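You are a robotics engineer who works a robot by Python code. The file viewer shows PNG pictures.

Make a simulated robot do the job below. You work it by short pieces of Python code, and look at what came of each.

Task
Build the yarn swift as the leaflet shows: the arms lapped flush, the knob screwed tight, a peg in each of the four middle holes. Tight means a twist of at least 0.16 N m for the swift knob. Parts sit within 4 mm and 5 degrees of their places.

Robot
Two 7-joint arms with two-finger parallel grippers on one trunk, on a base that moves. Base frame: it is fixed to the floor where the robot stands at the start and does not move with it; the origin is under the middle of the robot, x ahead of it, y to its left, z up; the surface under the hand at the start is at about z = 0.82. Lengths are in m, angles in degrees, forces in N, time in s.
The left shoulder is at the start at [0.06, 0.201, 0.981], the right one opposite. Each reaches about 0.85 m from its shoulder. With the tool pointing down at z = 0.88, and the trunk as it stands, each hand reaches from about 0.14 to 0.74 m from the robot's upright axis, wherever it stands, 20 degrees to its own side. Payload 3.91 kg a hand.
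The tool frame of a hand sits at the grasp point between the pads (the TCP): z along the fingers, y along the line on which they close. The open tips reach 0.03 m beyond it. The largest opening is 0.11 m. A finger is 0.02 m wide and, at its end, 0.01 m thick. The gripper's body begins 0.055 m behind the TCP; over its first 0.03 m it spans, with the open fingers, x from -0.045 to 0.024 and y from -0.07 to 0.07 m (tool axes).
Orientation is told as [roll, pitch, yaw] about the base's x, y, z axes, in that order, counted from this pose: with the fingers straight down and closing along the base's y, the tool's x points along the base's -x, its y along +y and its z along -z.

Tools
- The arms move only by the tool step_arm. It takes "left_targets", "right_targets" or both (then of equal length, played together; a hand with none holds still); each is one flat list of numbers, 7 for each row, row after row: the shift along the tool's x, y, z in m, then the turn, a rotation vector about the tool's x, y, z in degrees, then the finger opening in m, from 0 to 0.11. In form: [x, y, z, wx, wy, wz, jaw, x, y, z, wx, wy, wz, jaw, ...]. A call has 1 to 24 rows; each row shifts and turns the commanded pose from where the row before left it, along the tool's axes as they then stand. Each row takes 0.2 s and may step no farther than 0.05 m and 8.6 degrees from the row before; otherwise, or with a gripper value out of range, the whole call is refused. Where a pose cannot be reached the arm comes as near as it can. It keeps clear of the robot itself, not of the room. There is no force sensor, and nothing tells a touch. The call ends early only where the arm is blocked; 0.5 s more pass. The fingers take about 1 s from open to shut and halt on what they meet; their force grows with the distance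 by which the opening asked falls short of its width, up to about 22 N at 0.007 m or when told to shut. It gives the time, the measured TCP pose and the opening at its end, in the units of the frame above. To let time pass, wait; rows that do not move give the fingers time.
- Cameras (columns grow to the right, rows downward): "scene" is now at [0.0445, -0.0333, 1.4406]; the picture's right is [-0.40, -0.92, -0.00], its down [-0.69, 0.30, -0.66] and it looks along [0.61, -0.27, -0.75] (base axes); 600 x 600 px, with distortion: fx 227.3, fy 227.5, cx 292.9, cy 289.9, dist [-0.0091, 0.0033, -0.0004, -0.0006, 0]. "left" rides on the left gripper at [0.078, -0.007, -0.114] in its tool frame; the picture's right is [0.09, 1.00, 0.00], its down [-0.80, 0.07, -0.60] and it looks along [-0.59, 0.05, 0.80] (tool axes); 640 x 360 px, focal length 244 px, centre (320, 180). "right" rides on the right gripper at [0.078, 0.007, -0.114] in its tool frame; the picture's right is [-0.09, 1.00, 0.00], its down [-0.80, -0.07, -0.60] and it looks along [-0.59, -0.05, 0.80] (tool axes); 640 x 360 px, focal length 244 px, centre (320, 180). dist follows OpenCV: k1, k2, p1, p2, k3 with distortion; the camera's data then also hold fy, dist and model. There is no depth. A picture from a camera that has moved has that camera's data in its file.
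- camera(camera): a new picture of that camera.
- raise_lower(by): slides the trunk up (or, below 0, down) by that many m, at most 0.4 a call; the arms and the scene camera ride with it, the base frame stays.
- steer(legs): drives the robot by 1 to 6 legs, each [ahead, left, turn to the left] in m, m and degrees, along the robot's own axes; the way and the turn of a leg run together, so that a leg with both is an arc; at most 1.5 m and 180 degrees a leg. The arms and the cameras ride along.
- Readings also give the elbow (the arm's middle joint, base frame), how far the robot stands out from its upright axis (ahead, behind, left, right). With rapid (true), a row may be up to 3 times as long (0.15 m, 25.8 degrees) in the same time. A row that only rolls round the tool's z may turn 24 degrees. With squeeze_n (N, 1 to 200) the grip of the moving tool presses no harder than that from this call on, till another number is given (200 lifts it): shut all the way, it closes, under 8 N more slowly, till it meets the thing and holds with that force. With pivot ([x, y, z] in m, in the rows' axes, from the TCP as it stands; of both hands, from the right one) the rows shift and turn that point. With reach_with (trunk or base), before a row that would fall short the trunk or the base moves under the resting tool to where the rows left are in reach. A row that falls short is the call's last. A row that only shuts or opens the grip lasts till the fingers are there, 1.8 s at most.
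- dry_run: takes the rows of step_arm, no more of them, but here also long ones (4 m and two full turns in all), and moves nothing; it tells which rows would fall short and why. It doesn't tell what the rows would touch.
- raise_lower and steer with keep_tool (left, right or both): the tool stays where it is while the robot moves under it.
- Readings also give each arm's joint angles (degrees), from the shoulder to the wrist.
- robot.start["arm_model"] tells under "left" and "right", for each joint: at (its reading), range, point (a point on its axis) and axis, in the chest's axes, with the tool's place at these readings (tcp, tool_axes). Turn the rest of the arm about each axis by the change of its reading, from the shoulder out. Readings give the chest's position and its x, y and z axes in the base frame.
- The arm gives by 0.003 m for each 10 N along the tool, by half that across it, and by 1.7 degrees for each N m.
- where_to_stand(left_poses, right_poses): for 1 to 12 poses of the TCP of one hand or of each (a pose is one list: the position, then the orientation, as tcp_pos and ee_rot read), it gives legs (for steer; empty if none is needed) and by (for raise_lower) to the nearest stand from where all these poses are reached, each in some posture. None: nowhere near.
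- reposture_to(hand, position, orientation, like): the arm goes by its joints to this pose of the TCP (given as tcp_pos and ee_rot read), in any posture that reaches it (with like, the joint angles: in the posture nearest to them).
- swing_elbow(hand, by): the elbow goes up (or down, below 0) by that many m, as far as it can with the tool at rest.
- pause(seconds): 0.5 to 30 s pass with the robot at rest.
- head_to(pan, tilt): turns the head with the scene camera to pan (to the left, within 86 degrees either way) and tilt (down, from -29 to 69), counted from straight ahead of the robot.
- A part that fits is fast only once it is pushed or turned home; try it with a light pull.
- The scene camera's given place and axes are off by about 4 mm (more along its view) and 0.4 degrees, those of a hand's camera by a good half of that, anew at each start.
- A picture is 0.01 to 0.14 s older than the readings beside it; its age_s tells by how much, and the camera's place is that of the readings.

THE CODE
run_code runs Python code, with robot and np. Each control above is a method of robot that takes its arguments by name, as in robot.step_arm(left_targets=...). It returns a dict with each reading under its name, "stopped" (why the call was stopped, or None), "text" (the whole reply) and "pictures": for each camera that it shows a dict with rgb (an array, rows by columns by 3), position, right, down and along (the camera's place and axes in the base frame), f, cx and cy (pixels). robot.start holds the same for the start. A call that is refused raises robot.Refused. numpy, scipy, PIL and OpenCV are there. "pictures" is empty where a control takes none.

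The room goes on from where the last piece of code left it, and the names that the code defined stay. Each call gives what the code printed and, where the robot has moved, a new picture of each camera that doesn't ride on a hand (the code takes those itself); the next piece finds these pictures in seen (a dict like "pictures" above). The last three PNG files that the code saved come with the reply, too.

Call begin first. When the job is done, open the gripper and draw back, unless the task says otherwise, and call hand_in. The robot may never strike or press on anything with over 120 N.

Request:
begin()

```text
The code runs in /workdir/runs/start0.
time: 0.0
left_tcp_pos: [0.4441, -0.039, 1.0889]
left_ee_rot: [0.1, 0.0, 0.0]
left_opening: 0.1101
left_joint angles: [-43.3, 36.4, -4.2, 64.6, -12.8, 92.1, 40.6]
left_elbow: [0.2058, 0.1639, 1.2848]
right_tcp_pos: [0.3063, -0.4135, 1.1424]
right_ee_rot: [0.2, 0.1, 0.0]
right_opening: 0.1102
right_joint angles: [21.4, -7.9, 4.0, 82.4, -18.8, 98.7, -21.4]
right_elbow: [0.0168, -0.301, 1.3018]
trunk travel left (down, up): [-0.425, 0.165]
robot x, y, heading: [0.0023, 0.0006, -0.1]
stands out: [0.497, 0.287, 0.298, 0.484]
chest position: [0.0013, 0.0001, 0.9803]
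chest axes: [[1.0, 0.0, -0.0013], [0.0, 1.0, 0.001], [0.0013, -0.001, 1.0]]
head pan, tilt: [-23.7, 48.4]
at 0 s; pictures: scene
```

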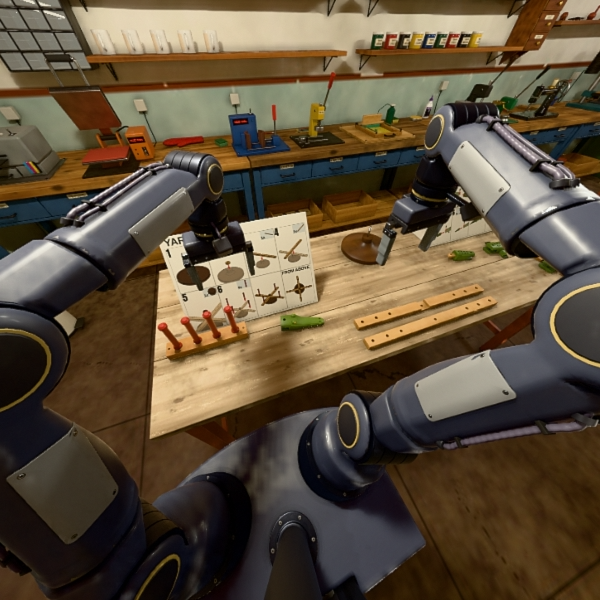

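```python
from PIL import Image
import cv2, json
def save(p,name,scale=1):
    im=Image.fromarray(p['rgb'] if isinstance(p,dict) else p)
    if scale!=1: im=im.resize((int(im.width*scale),int(im.height*scale)),Image.LANCZOS)
    im.save(name)
print(robot.start.keys())
print(robot.start['arm_model'])
r=robot.camera(camera='left'); pl=r['pictures']['left']; save(pl,'l.png',2)
print({k:v for k,v in pl.items() if k!='rgb'})
r=robot.camera(camera='right'); pr=r['pictures']['right']; save(pr,'r.png',2)
s=robot.start['pictures']['scene']
print({k:v for k,v in s.items() if k!='rgb'})
save(s['rgb'][150:450,120:600],'s.png',3)
print(r['text'])
```

```text
dict_keys(['stopped', 'text', 'time', 'left_tcp_pos', 'left_ee_rot', 'left_opening', 'left_joint angles', 'left_elbow', 'right_tcp_pos', 'right_ee_rot', 'right_opening', 'right_joint angles', 'right_elbow', 'trunk travel left (down, up)', 'robot x, y, heading', 'stands out', 'chest position', 'chest axes', 'head pan, tilt', 'pictures', 'arm_model'])
{'left': {'at': [-43.3, 36.4, -4.22, 64.55, -12.83, 92.09, 40.61], 'range': [[-129.0, 129.0], [-84.0, 118.0], [-147.0, 147.0], [2.0, 152.0], [-164.0, 164.0], [-115.0, 115.0], [-172.0, 172.0]], 'point': [[0.0589, 0.147, -0.151], [0.0587, 0.2024, 0.0001], [0.1024, 0.1917, 0.091], [0.2043, 0.1667, 0.3031], [0.28, 0.1018, 0.3069], [0.441, -0.0362, 0.3151], [0.4411, -0.0363, 0.2451]], 'axis': [[-0.0012, 0.3438, 0.939], [0.6862, 0.6834, -0.2493], [-0.4307, 0.1054, -0.8964], [0.6412, 0.7347, -0.2217], [-0.7586, 0.6505, -0.0384], [0.6509, 0.7591, 0.0003], [-0.0016, 0.001, 1.0]], 'slides': [False, False, False, False, False, False, False], 'tcp': [0.4413, -0.0364, 0.1101], 'tool_axes': [[-1.0, 0.0, -0.0016], [0.0, 1.0, -0.001], [0.0016, -0.001, -1.0]]}, 'right': {'at': [21.38, -7.88, 3.97, 82.44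, -18.75, 98.7, -21.38], 'range': [[-129.0, 129.0], [-84.0, 118.0], [-147.0, 147.0], [2.0, 152.0], [-164.0, 164.0], [-115.0, 115.0], [-172.0, 172.0]], 'point': [[0.0589, -0.1454, -0.1507], [0.0587, -0.2004, 0.0005], [0.0457, -0.23, 0.0966], [0.0151, -0.2991, 0.3208], [0.107, -0.335, 0.3361], [0.3022, -0.4115, 0.3686], [0.3024, -0.4115, 0.2986]], 'axis': [[0.0012, 0.342, -0.9397], [0.3642, 0.875, 0.3189], [-0.129, -0.2918, 0.9478], [0.2995, 0.8997, 0.3177], [0.9202, -0.3604, 0.1531], [0.3647, 0.9311, 0.0], [0.0017, -0.0007, -1.0]], 'slides': [False, False, False, False, False, False, False], 'tcp': [0.3026, -0.4116, 0.1636], 'tool_axes': [[-1.0, 0.0001, -0.0017], [0.0001, 1.0, -0.0007], [0.0017, -0.0007, -1.0]]}}
{'position': array([ 0.3673, -0.0454,  1.2025]), 'right': array([-0.0884,  0.9961,  0.0013]), 'down': array([0.8018, 0.0703, 0.5933]), 'along': array([ 0.5909,  0.0536, -0.805 ]), 'f': 243.9, 'cx': 320.0, 'cy': 180.0, 'age_s': 0.028}
{'position': array([ 0.0445, -0.0333,  1.4406]), 'right': array([-4.023e-01, -9.155e-01, -4.000e-04]), 'down': array([-0.6856,  0.3015, -0.6626]), 'along': array([ 0.6068, -0.2663, -0.7489]), 'f': 227.3, 'cx': 292.9, 'cy': 289.9, 'fy': 227.5, 'dist': array([-0.0091,  0.0033, -0.0004, -0.0006,  0.    ]), 'model': 'radial', 'age_s': 0.028}
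taken
at 0 s; pictures: l.png, r.png, s.png
```

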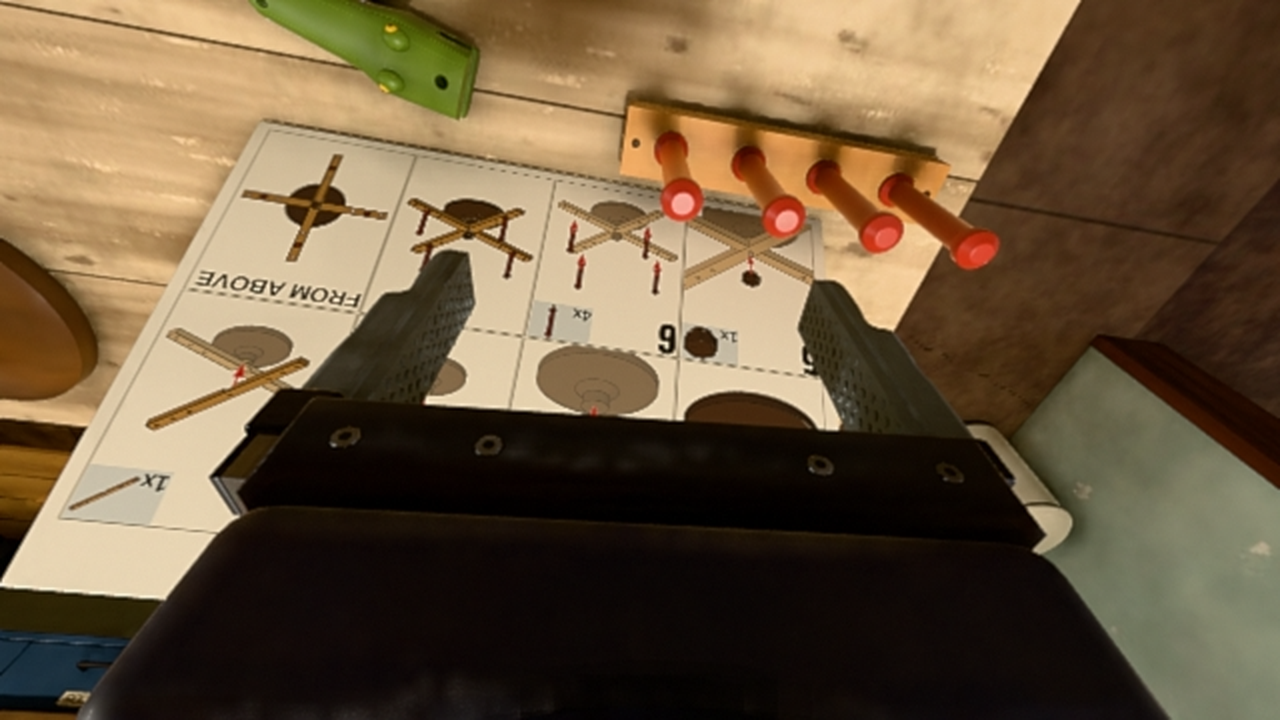

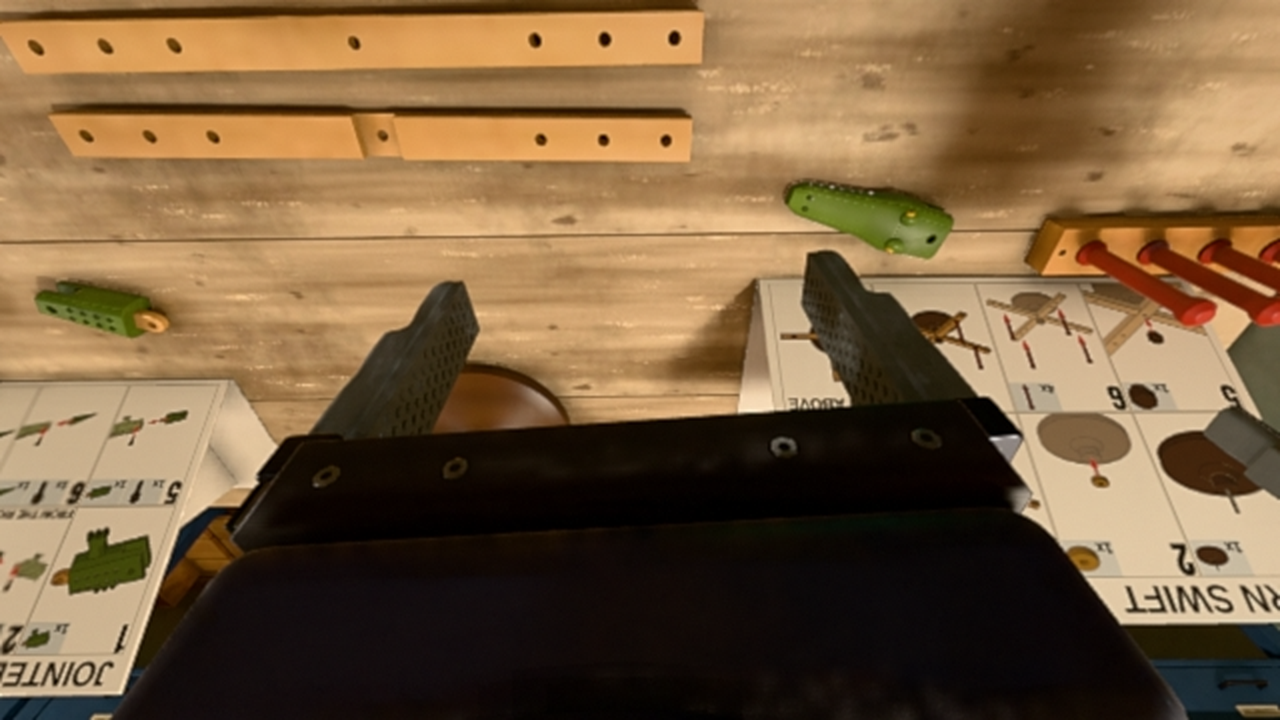

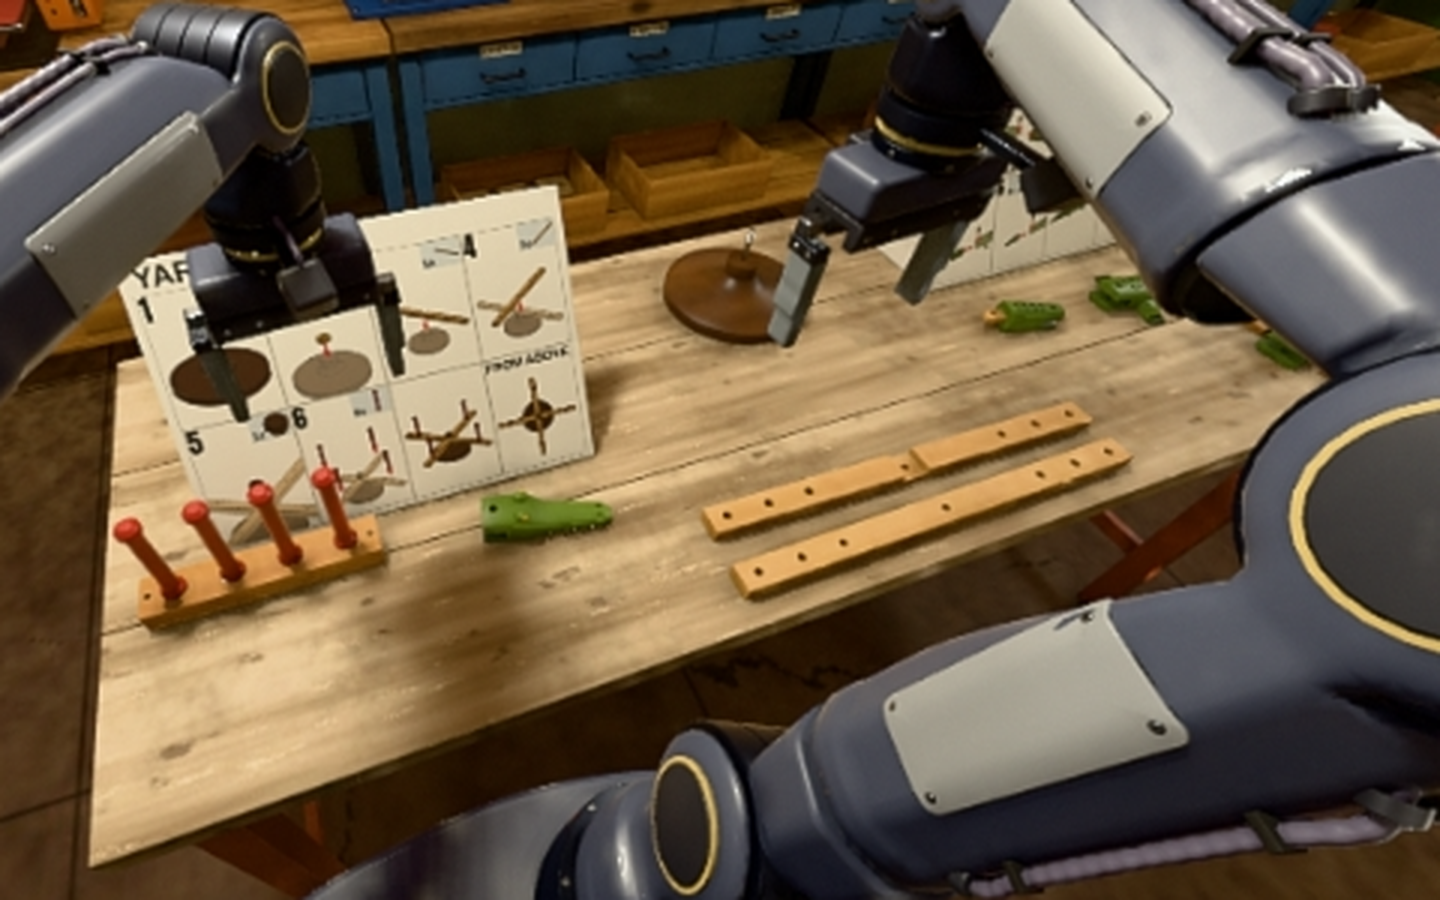

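```python
from scipy.spatial.transform import Rotation as Rot
R0=np.diag([-1.,1,-1])
def rpy2R(rpy): return Rot.from_euler('xyz',rpy,degrees=True).as_matrix()@R0
def R2rpy(R): return Rot.from_matrix(R@R0).as_euler('xyz',degrees=True)
def ray(p,u,v):
    fx=p['f']; fy=p.get('fy',fx)
    if 'dist' in p:
        K=np.array([[fx,0,p['cx']],[0,fy,p['cy']],[0,0,1]])
        x,y=cv2.undistortPoints(np.array([[[u,v]]],float),K,np.array(p['dist'],float))[0,0]
    else: x,y=(u-p['cx'])/fx,(v-p['cy'])/fy
    d=p['right']*x+p['down']*y+p['along']
    return np.array(p['position']),d/np.linalg.norm(d)
def hit(p,u,v,z):
    o,d=ray(p,u,v); return o+d*(z-o[2])/d[2]
def proj(p,X):
    X=np.atleast_2d(X)-p['position']
    x=X@p['right']/(X@p['along']); y=X@p['down']/(X@p['along'])
    if 'dist' in p:
        k1,k2,p1,p2,k3=p['dist']; r2=x*x+y*y; c=1+k1*r2+k2*r2*r2+k3*r2**3
        x,y=x*c+2*p1*x*y+p2*(r2+2*x*x), y*c+p1*(r2+2*y*y)+2*p2*x*y
    return np.c_[p['f']*x+p['cx'],p.get('fy',p['f'])*y+p['cy']].squeeze()
def tri(obs):
    A=np.zeros((3,3)); b=np.zeros(3)
    for p,u,v in obs:
        o,d=ray(p,u,v); M=np.eye(3)-np.outer(d,d); A+=M; b+=M@o
    X=np.linalg.solve(A,b)
    return X,[np.round(proj(p,X)-[u,v],1) for p,u,v in obs]
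np.set_printoptions(precision=4,suppress=True,linewidth=160)
s0=s
for n,(u,v) in dict(base=(366,249),spindle=(370,226),arm1a=(362,322),arm1b=(476,288),arm2a=(373,340),arm2b=(489,300),peg1=(177,346),peg4=(235,328),croc=(300,322),leaf1=(318,302),tablecorner=(151,437)).items():
    print(n,hit(s,u,v,0.83))
r=robot.head_to(pan=-50,tilt=45)
print(r['text'])
```

```text
base [ 0.6268 -0.63    0.83  ]
spindle [ 0.7639 -0.7521  0.83  ]
arm1a [ 0.3252 -0.3974  0.83  ]
arm1b [ 0.2796 -0.863   0.83  ]
arm2a [ 0.2582 -0.3901  0.83  ]
arm2b [ 0.2221 -0.8546  0.83  ]
peg1 [0.4746 0.1513 0.83  ]
peg4 [ 0.4666 -0.0208  0.83  ]
croc [ 0.405  -0.2162  0.83  ]
leaf1 [ 0.454  -0.3069  0.83  ]
tablecorner [0.2584 0.2275 0.83  ]
time: 1.3
left_tcp_pos: [0.4439, -0.0391, 1.0885]
left_ee_rot: [0.1, 0.0, 0.0]
left_opening: 0.1101
left_joint angles: [-43.3, 36.4, -4.2, 64.6, -12.8, 92.1, 40.6]
left_elbow: [0.2058, 0.1639, 1.2848]
right_tcp_pos: [0.3063, -0.4136, 1.1424]
right_ee_rot: [0.2, 0.1, 0.0]
right_opening: 0.1102
right_joint angles: [21.4, -7.8, 3.9, 82.4, -18.7, 98.8, -21.4]
right_elbow: [0.0168, -0.301, 1.3018]
trunk travel left (down, up): [-0.425, 0.165]
robot x, y, heading: [0.0023, 0.0006, -0.1]
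stands out: [0.497, 0.287, 0.298, 0.484]
chest position: [0.0013, 0.0001, 0.9803]
chest axes: [[1.0, 0.0, -0.0013], [0.0, 1.0, 0.001], [0.0013, -0.001, 1.0]]
head pan, tilt: [-49.9, 45.0]
at 1 s; pictures: scene
```

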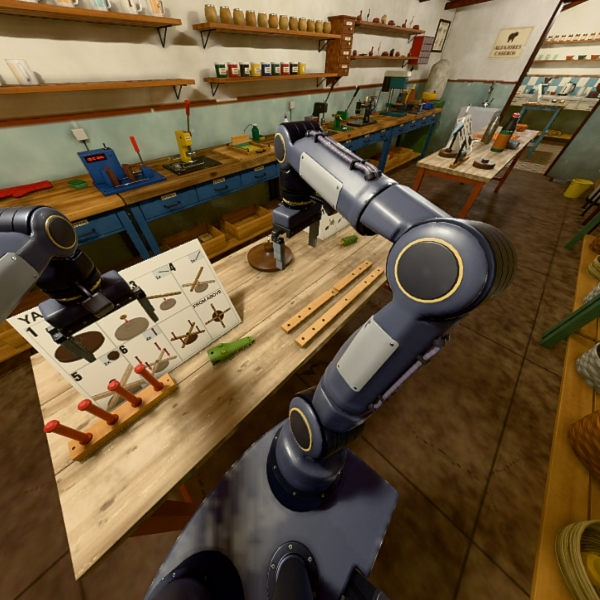

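```python
S={'r':r}
CMD={}
JAW={'left':0.11,'right':0.11}
def upd(r):
    S['r']=r; return r
def meas(h,r=None):
    r=r or S['r']
    return np.array(r[h+'_tcp_pos'],float), rpy2R(r[h+'_ee_rot'])
def sync(h=None):
    for hh in ([h] if h else ['left','right']): CMD[hh]=meas(hh)
sync()
def rows_to(p0,Ra,p1,Rb,jaw,step=0.04,dstep=7.5,n=None):
    rv=Rot.from_matrix(Ra.T@Rb).as_rotvec()
    ang=np.degrees(np.linalg.norm(rv))
    if n is None: n=max(1,int(np.ceil(np.linalg.norm(p1-p0)/step-1e-9)),int(np.ceil(ang/dstep-1e-9)))
    rows=[]; R=Ra.copy()
    for i in range(n):
        rows.append(list(R.T@(p1-p0)/n)+list(np.degrees(rv)/n)+[jaw])
        R=R@Rot.from_rotvec(rv/n).as_matrix()
    return rows
def st(r=None,hs=('left','right')):
    r=r or S['r']
    for h in hs:
        print(h,r[h+'_tcp_pos'],r[h+'_ee_rot'],'open',r[h+'_opening'],'q',r[h+'_joint angles'],'| cmd-meas mm',np.round((CMD[h][0]-meas(h,r)[0])*1000,1))
    if r['stopped']: print('STOPPED',r['stopped'])
def play(h,rows,**kw):
    for i in range(0,len(rows),24):
        ch=rows[i:i+24]
        r=upd(robot.step_arm(**{h+'_targets':[float(x) for row in ch for x in row]},**kw))
        if r['stopped']:
            print('STOPPED:',r['stopped']); sync(h); return r
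        p,R=CMD[h]
        for row in ch:
            p=p+R@np.array(row[:3]); R=R@Rot.from_rotvec(np.radians(row[3:6])).as_matrix()
        CMD[h]=(p,R); JAW[h]=ch[-1][6]
    return r
def move(h,p=None,rpy=None,R=None,jaw=None,step=0.04,dstep=7.5,d=None,n=None,**kw):
    p0,Ra=CMD[h]
    p1=p0.copy() if p is None else np.array(p,float)
    if d is not None: p1=p1+np.array(d,float)
    Rb=R if R is not None else (Ra if rpy is None else rpy2R(rpy))
    return play(h,rows_to(p0,Ra,p1,Rb,JAW[h] if jaw is None else jaw,step,dstep,n),**kw)
def dry(h,poses):
    p0,Ra=CMD[h]; rows=[]
    for p,rpy in poses:
        Rb=rpy2R(rpy) if np.ndim(rpy)==1 else rpy
        rows+=rows_to(p0,Ra,np.array(p,float),Rb,JAW[h],n=1); p0,Ra=np.array(p,float),Rb
    r=robot.dry_run(**{h+'_targets':[float(x) for row in rows for x in row]})
    print(r['text']); return r
def grip(h,jaw,**kw):
    return play(h,[[0,0,0,0,0,0,jaw]],**kw)
def cam(c):
    r=robot.camera(camera=c); return r['pictures'][c]
def saveh(p,name,scale=2,rot=False):
    a=p['rgb']
    if rot: a=a[::-1,::-1]
    save(np.ascontiguousarray(a),name,scale)
dry('left',[([0.28,0.02,1.12],[0,-25,0])])
dry('right',[([0.30,-0.75,1.15],[0,0,-20])])
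```

```text
every row is in reach
right hand would fall short: row 1 (row 1: joint 6 at its end (1 is at the shoulder); short by 0.081 m and 5.0 degrees; the last pose is in reach with the trunk moved by 0.15 m; with reach_with the robot looks for a place from which the rows are in reach)
at 1 s; pictures: scene
```

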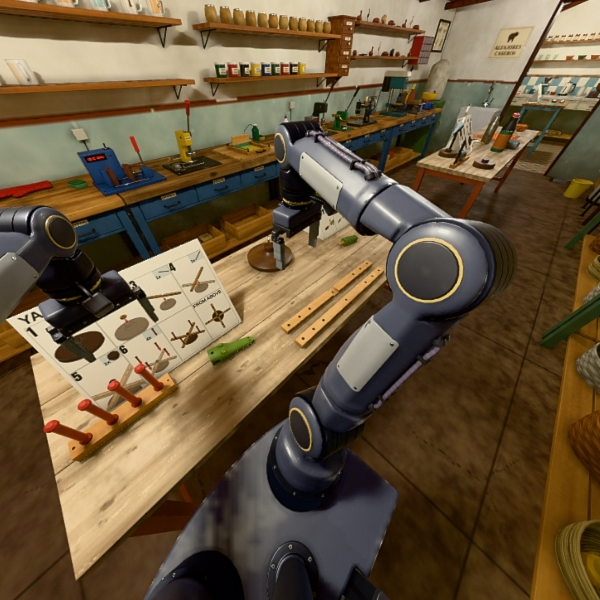

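```python
move('left',[0.33,-0.08,1.10],[0,-32,0]); st()
pl=cam('left'); saveh(pl,'l.png',2.5,rot=True)
move('right',[0.33,-0.55,1.12],[0,-20,-55]); st()
pr=cam('right'); saveh(pr,'r.png',2.5,rot=True)
```

```text
left [0.3275, -0.0798, 1.1017] [-0.3, -31.8, 0.4] open 0.1101 q [-69.9, 20.1, -4.5, 95.8, -37.5, 71.7, 74.7] | cmd-meas mm [ 2.5 -0.2 -1.7]
right [0.3062, -0.4136, 1.1424] [0.2, 0.1, 0.0] open 0.1102 q [21.4, -7.8, 4.0, 82.3, -18.7, 98.8, -21.4] | cmd-meas mm [0.1 0.  0. ]
left [0.3275, -0.0793, 1.1011] [-0.2, -31.8, 0.4] open 0.1101 q [-69.9, 20.2, -4.5, 95.7, -37.5, 71.7, 74.7] | cmd-meas mm [ 2.5 -0.7 -1.1]
right [0.3314, -0.5482, 1.1223] [-0.1, -20.3, -54.9] open 0.1102 q [30.8, -4.4, -3.0, 80.6, -23.7, 73.0, 19.8] | cmd-meas mm [-1.4 -1.8 -2.3]
at 6 s; pictures: scene, l.png, r.png
```

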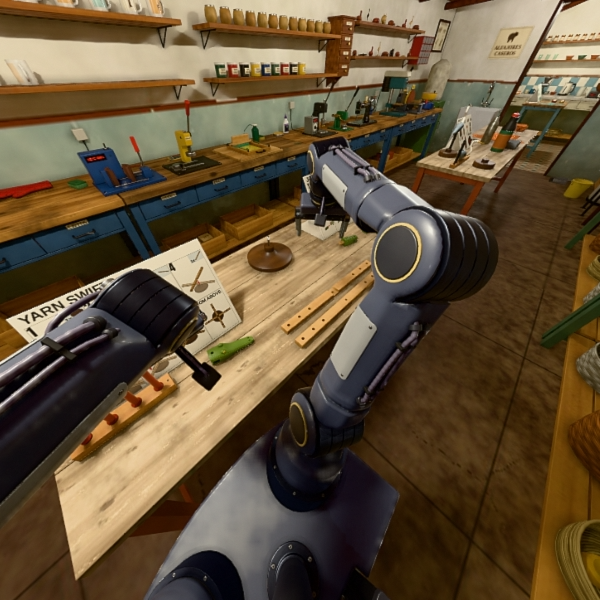

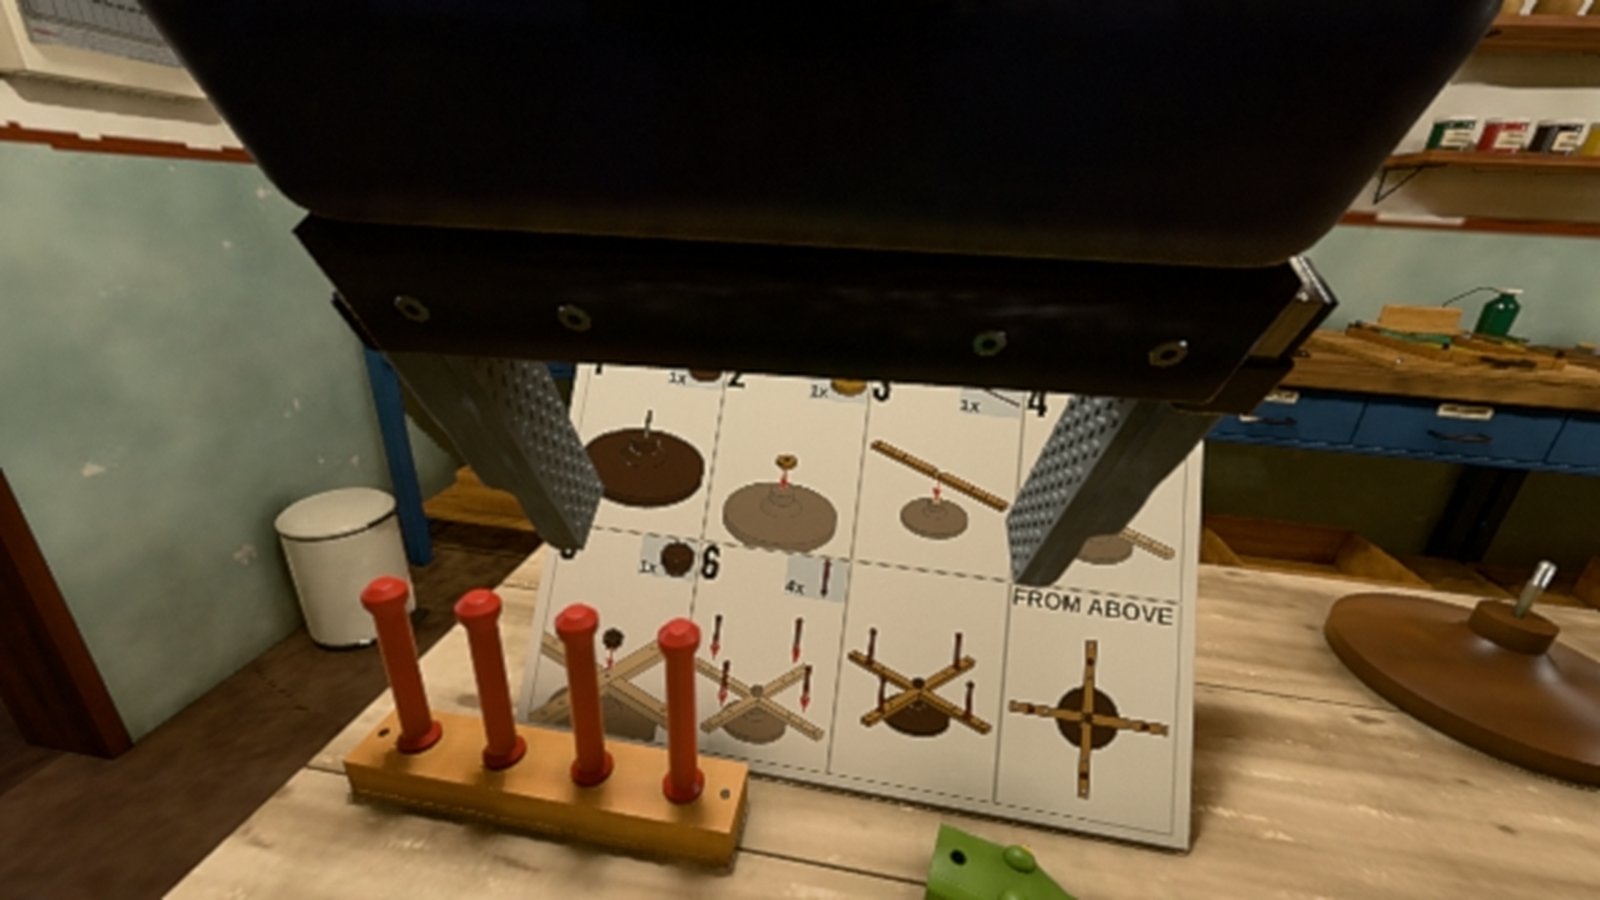

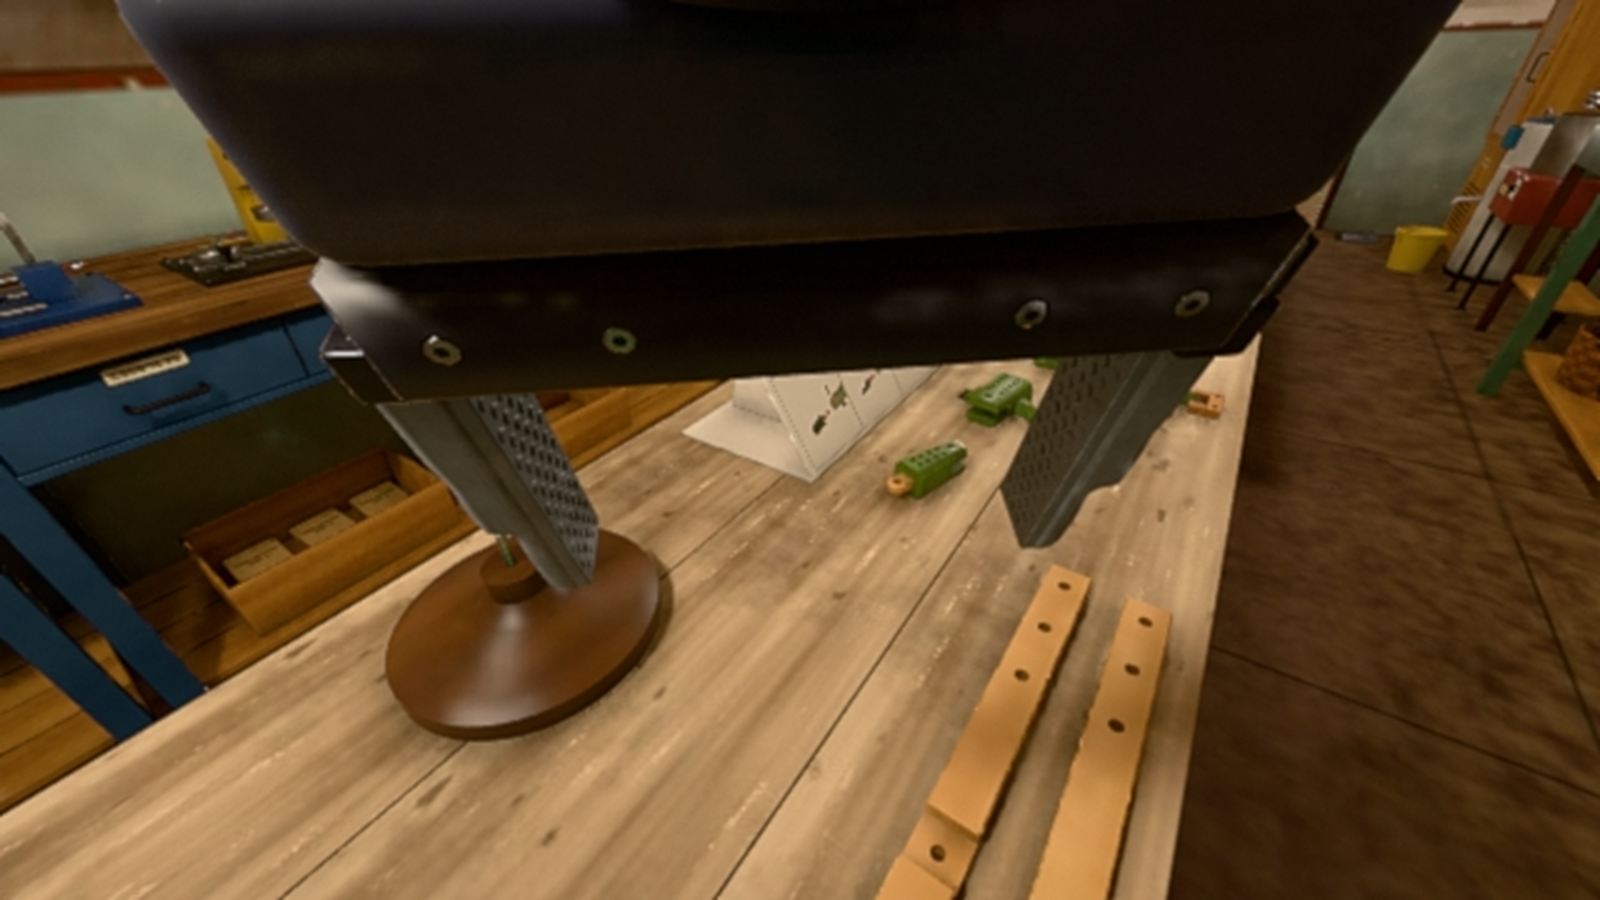

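```python
move('left',[0.40,-0.12,1.10],[0,-42,0]); st(hs=['left'])
pl=cam('left'); saveh(pl,'l.png',2.5,rot=True)
move('right',[0.36,-0.62,1.16],[0,-40,-75]); st(hs=['right'])
pr=cam('right'); saveh(pr,'r.png',2.5,rot=True)
```

```text
left [0.3989, -0.115, 1.1027] [0.1, -41.7, 0.0] open 0.1101 q [-68.1, 29.2, -7.7, 88.7, -47.0, 64.7, 76.1] | cmd-meas mm [ 1.1 -5.  -2.7]
right [0.3593, -0.6196, 1.1612] [0.2, -40.0, -75.1] open 0.1102 q [30.3, 0.6, -0.4, 74.6, -45.3, 64.6, 47.0] | cmd-meas mm [ 0.7 -0.4 -1.2]
at 9 s; pictures: scene, l.png, r.png
```

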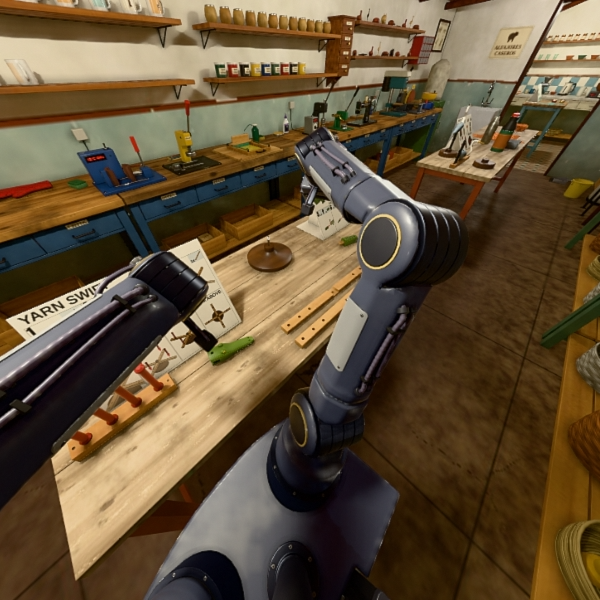

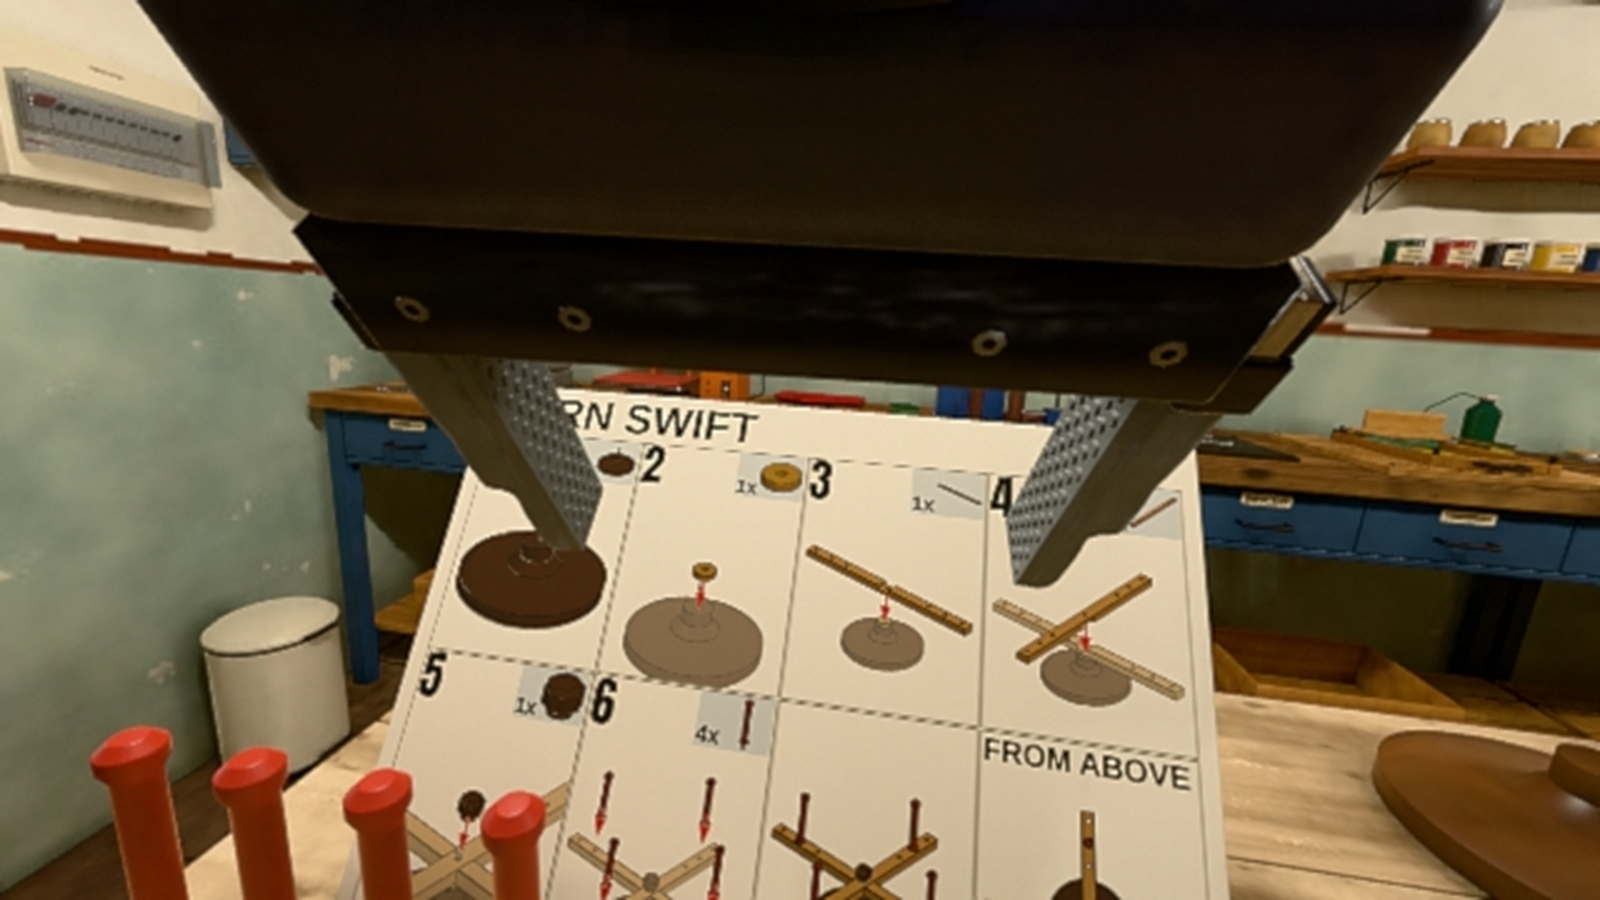

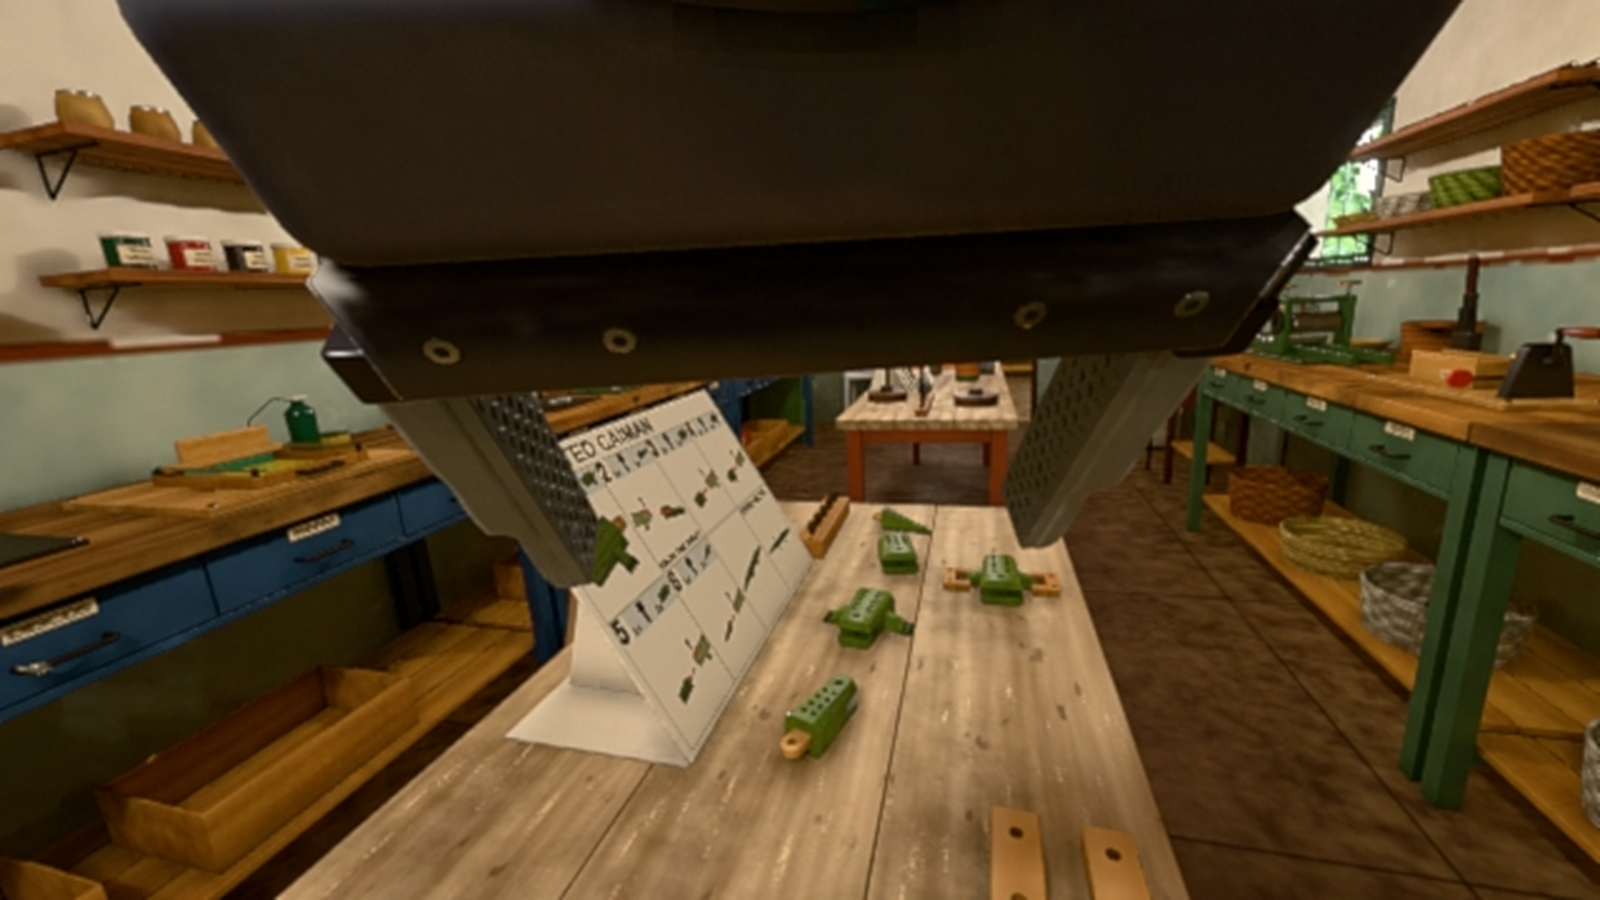

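```python
def un(u,v,scale=2.5): return (639-((u+0.5)/scale-0.5),359-((v+0.5)/scale-0.5))
print(tri([(s0,305.5,212),(pl,*un(1197,450))]))
sc=seen['scene']
save(np.ascontiguousarray(sc['rgb'][80:220,400:570]),'s.png',7)
save(np.ascontiguousarray(pr['rgb'][::-1,::-1][130:200,320:420]),'r.png',10)
for uv in [(415,163),(485,181),(545,130)]: print(hit(sc,*uv,0.82))
```

```text
(array([ 0.6161, -0.3263,  1.0767]), [array([-0.1, -0. ]), array([-0.2, -0.1])])
[ 0.6189 -2.4507  0.82  ]
[ 0.0634 -2.3579  0.82  ]
[-0.2099 -4.9865  0.82  ]
at 9 s; pictures: s.png, r.png
```

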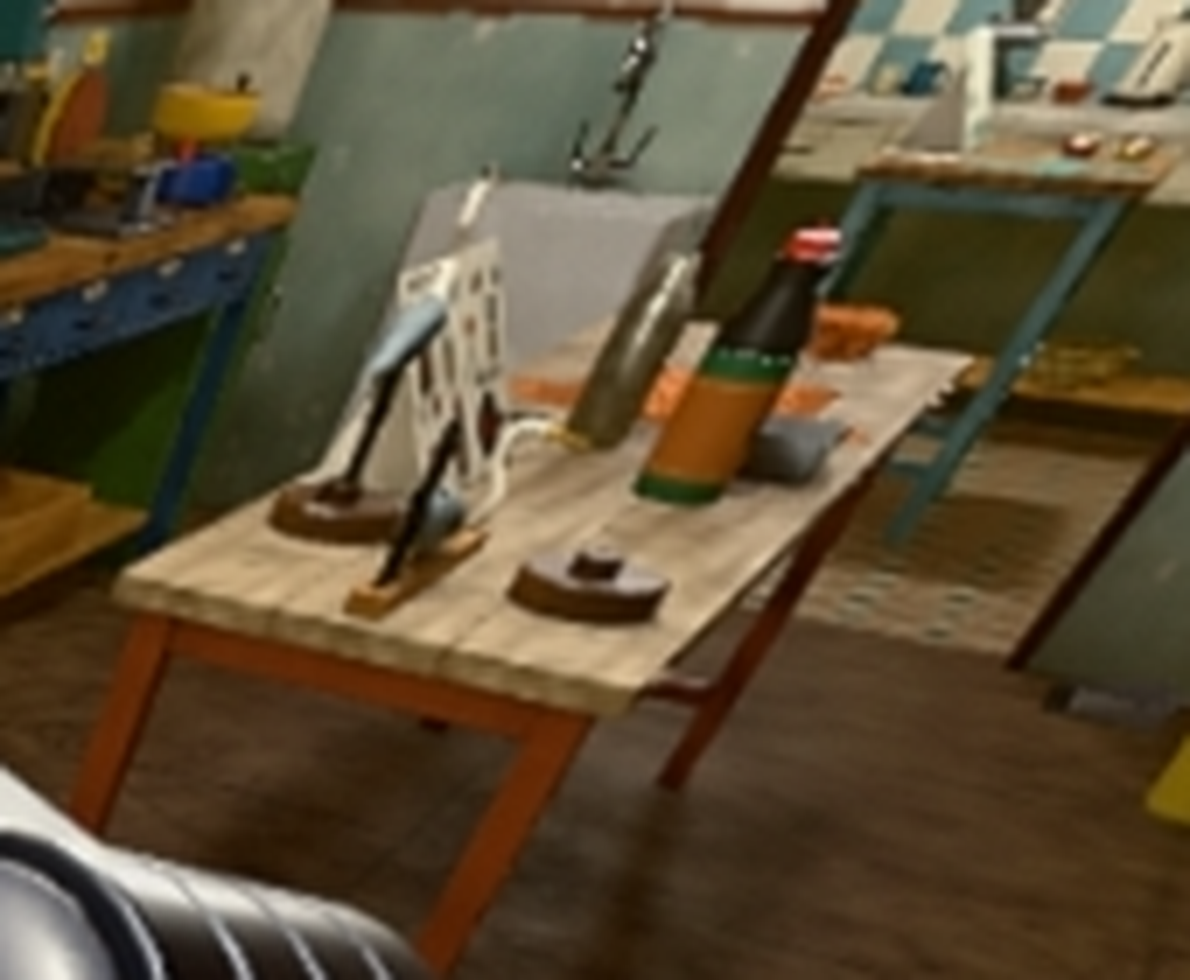

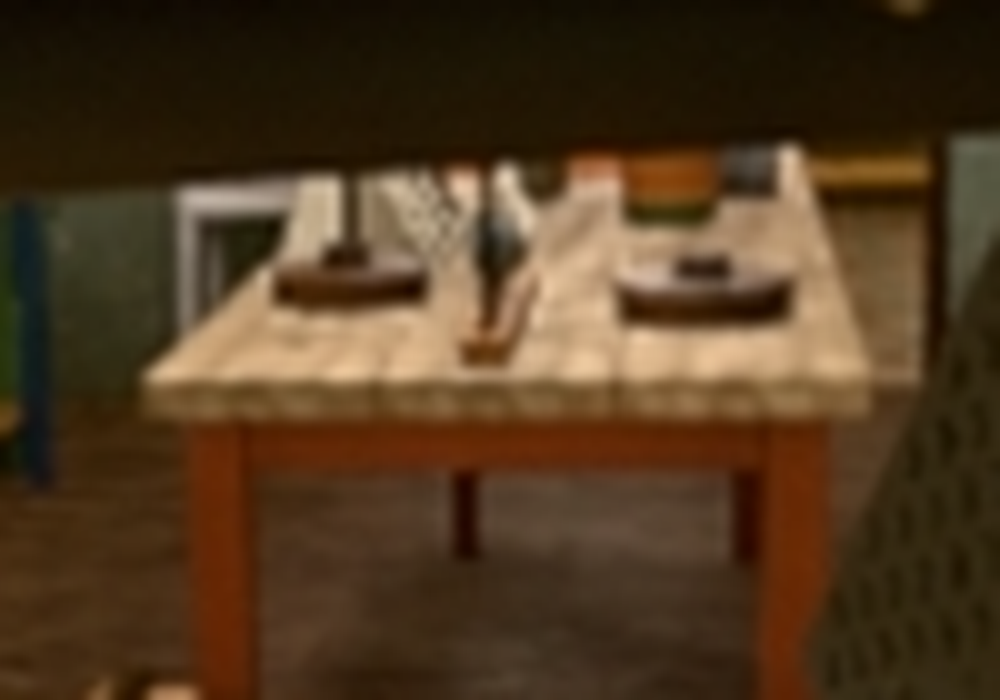

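```python
move('left',[0.33,0.05,1.12],[0,0,0]); st(hs=['left'])
move('right',[0.42,-0.52,1.16],[0,-10,0])
dry('right',[([0.60,-0.50,1.12],[0,-10,70])])
```

```text
left [0.3297, 0.0522, 1.1204] [-0.4, 0.1, -0.2] open 0.1101 q [-49.0, 10.9, -6.4, 89.8, -13.1, 92.8, 43.3] | cmd-meas mm [ 0.3 -2.2 -0.4]
right hand would fall short: row 1 (row 1: joint 6 at its end (1 is at the shoulder); short by 0.082 m and 31.0 degrees; the last pose is in reach with the trunk moved by 0.15 m; with reach_with the robot looks for a place from which the rows are in reach)
at 14 s; pictures: scene
```

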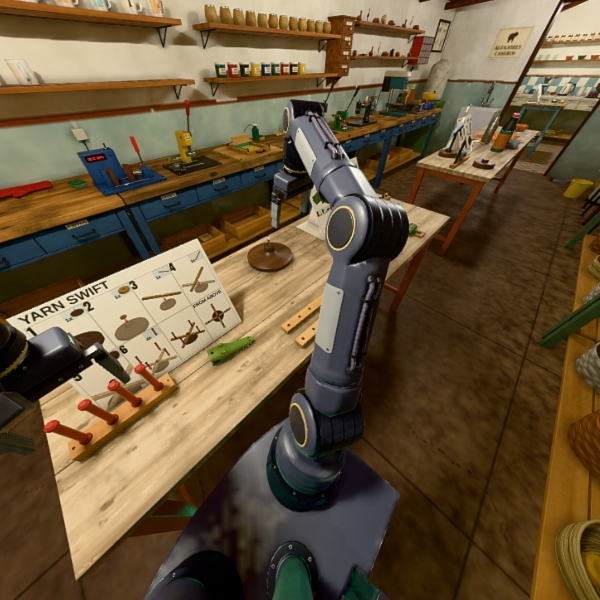

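```python
r=upd(robot.raise_lower(by=0.12)); sync(); st()
dry('right',[([0.66,-0.47,1.17],[-10,-15,40])])
dry('right',[([0.66,-0.47,1.17],[20,-20,10])])
```

```text
left [0.3281, 0.051, 1.2403] [-0.3, 0.1, -0.1] open 0.1101 q [-50.6, 11.0, -8.0, 89.5, -12.9, 93.0, 43.2] | cmd-meas mm [0. 0. 0.]
right [0.4172, -0.521, 1.2791] [-0.1, -10.1, 0.0] open 0.1102 q [30.8, 14.0, 5.0, 49.2, -14.6, 98.1, -32.3] | cmd-meas mm [0. 0. 0.]
right hand would fall short: row 1 (row 1: joint 4 at its end (1 is at the shoulder); short by 0.006 m and 1.0 degrees; no clear posture reaches the last pose from here; it does with the base 0.1 m ahead and 0.0 to the left; it does with the tool turned by [-22.0, -19.0, -8.0] degrees about the base axes; with reach_with the robot looks for a place from which the rows are in reach)
right hand would fall short: row 1 (row 1: joint 4 at its end (1 is at the shoulder); short by 0.085 m and 8.0 degrees; no clear posture reaches the last pose from here; it does with the base 0.071 m ahead and -0.071 to the left; it does with the tool turned by [-14.0, -23.0, -14.0] degrees about the base axes; with reach_with the robot looks for a place from which the rows are in reach)
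at 16 s; pictures: scene
```

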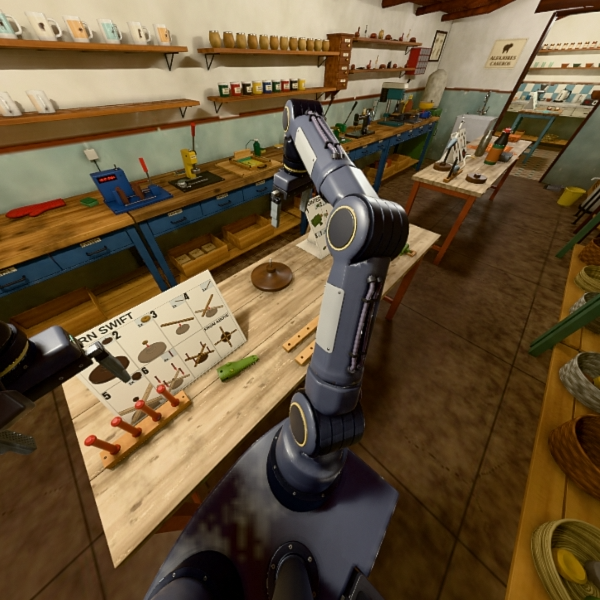

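```python
for p,o in [([0.62,-0.42,1.16],[0,0,70]),([0.66,-0.42,1.16],[-20,0,90]),([0.68,-0.42,1.16],[-25,-5,90]),([0.64,-0.40,1.16],[-15,0,100])]:
    dry('right',[(p,o)])
```

```text
right hand would fall short: row 1 (row 1: joint 4, 6 at its end (1 is at the shoulder); short by 0.014 m and 4.0 degrees; no clear posture reaches the last pose from here; it does with the base 0.1 m ahead and 0.0 to the left; it does with the tool turned by [-5.0, -14.0, 0.0] degrees about the base axes; with reach_with the robot looks for a place from which the rows are in reach)
every row is in reach
every row is in reach
every row is in reach
at 16 s; pictures: scene
```

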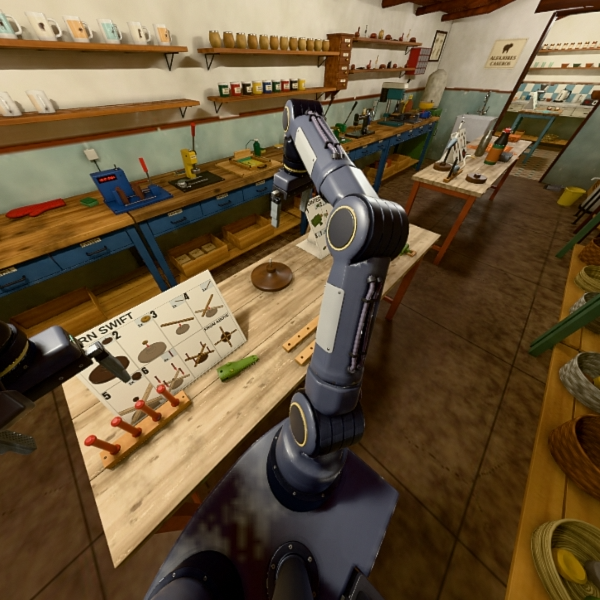

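```python
move('right',[0.69,-0.43,1.17],[-25,-5,90]); st(hs=['right'])
pr=cam('right'); saveh(pr,'r.png',2.5,rot=True)
```

```text
right [0.6883, -0.4288, 1.1734] [-24.9, -4.8, 90.2] open 0.1102 q [16.3, 54.1, 18.0, 11.8, -24.3, 86.7, -107.3] | cmd-meas mm [ 1.7 -1.2 -3.4]
at 19 s; pictures: scene, r.png
```

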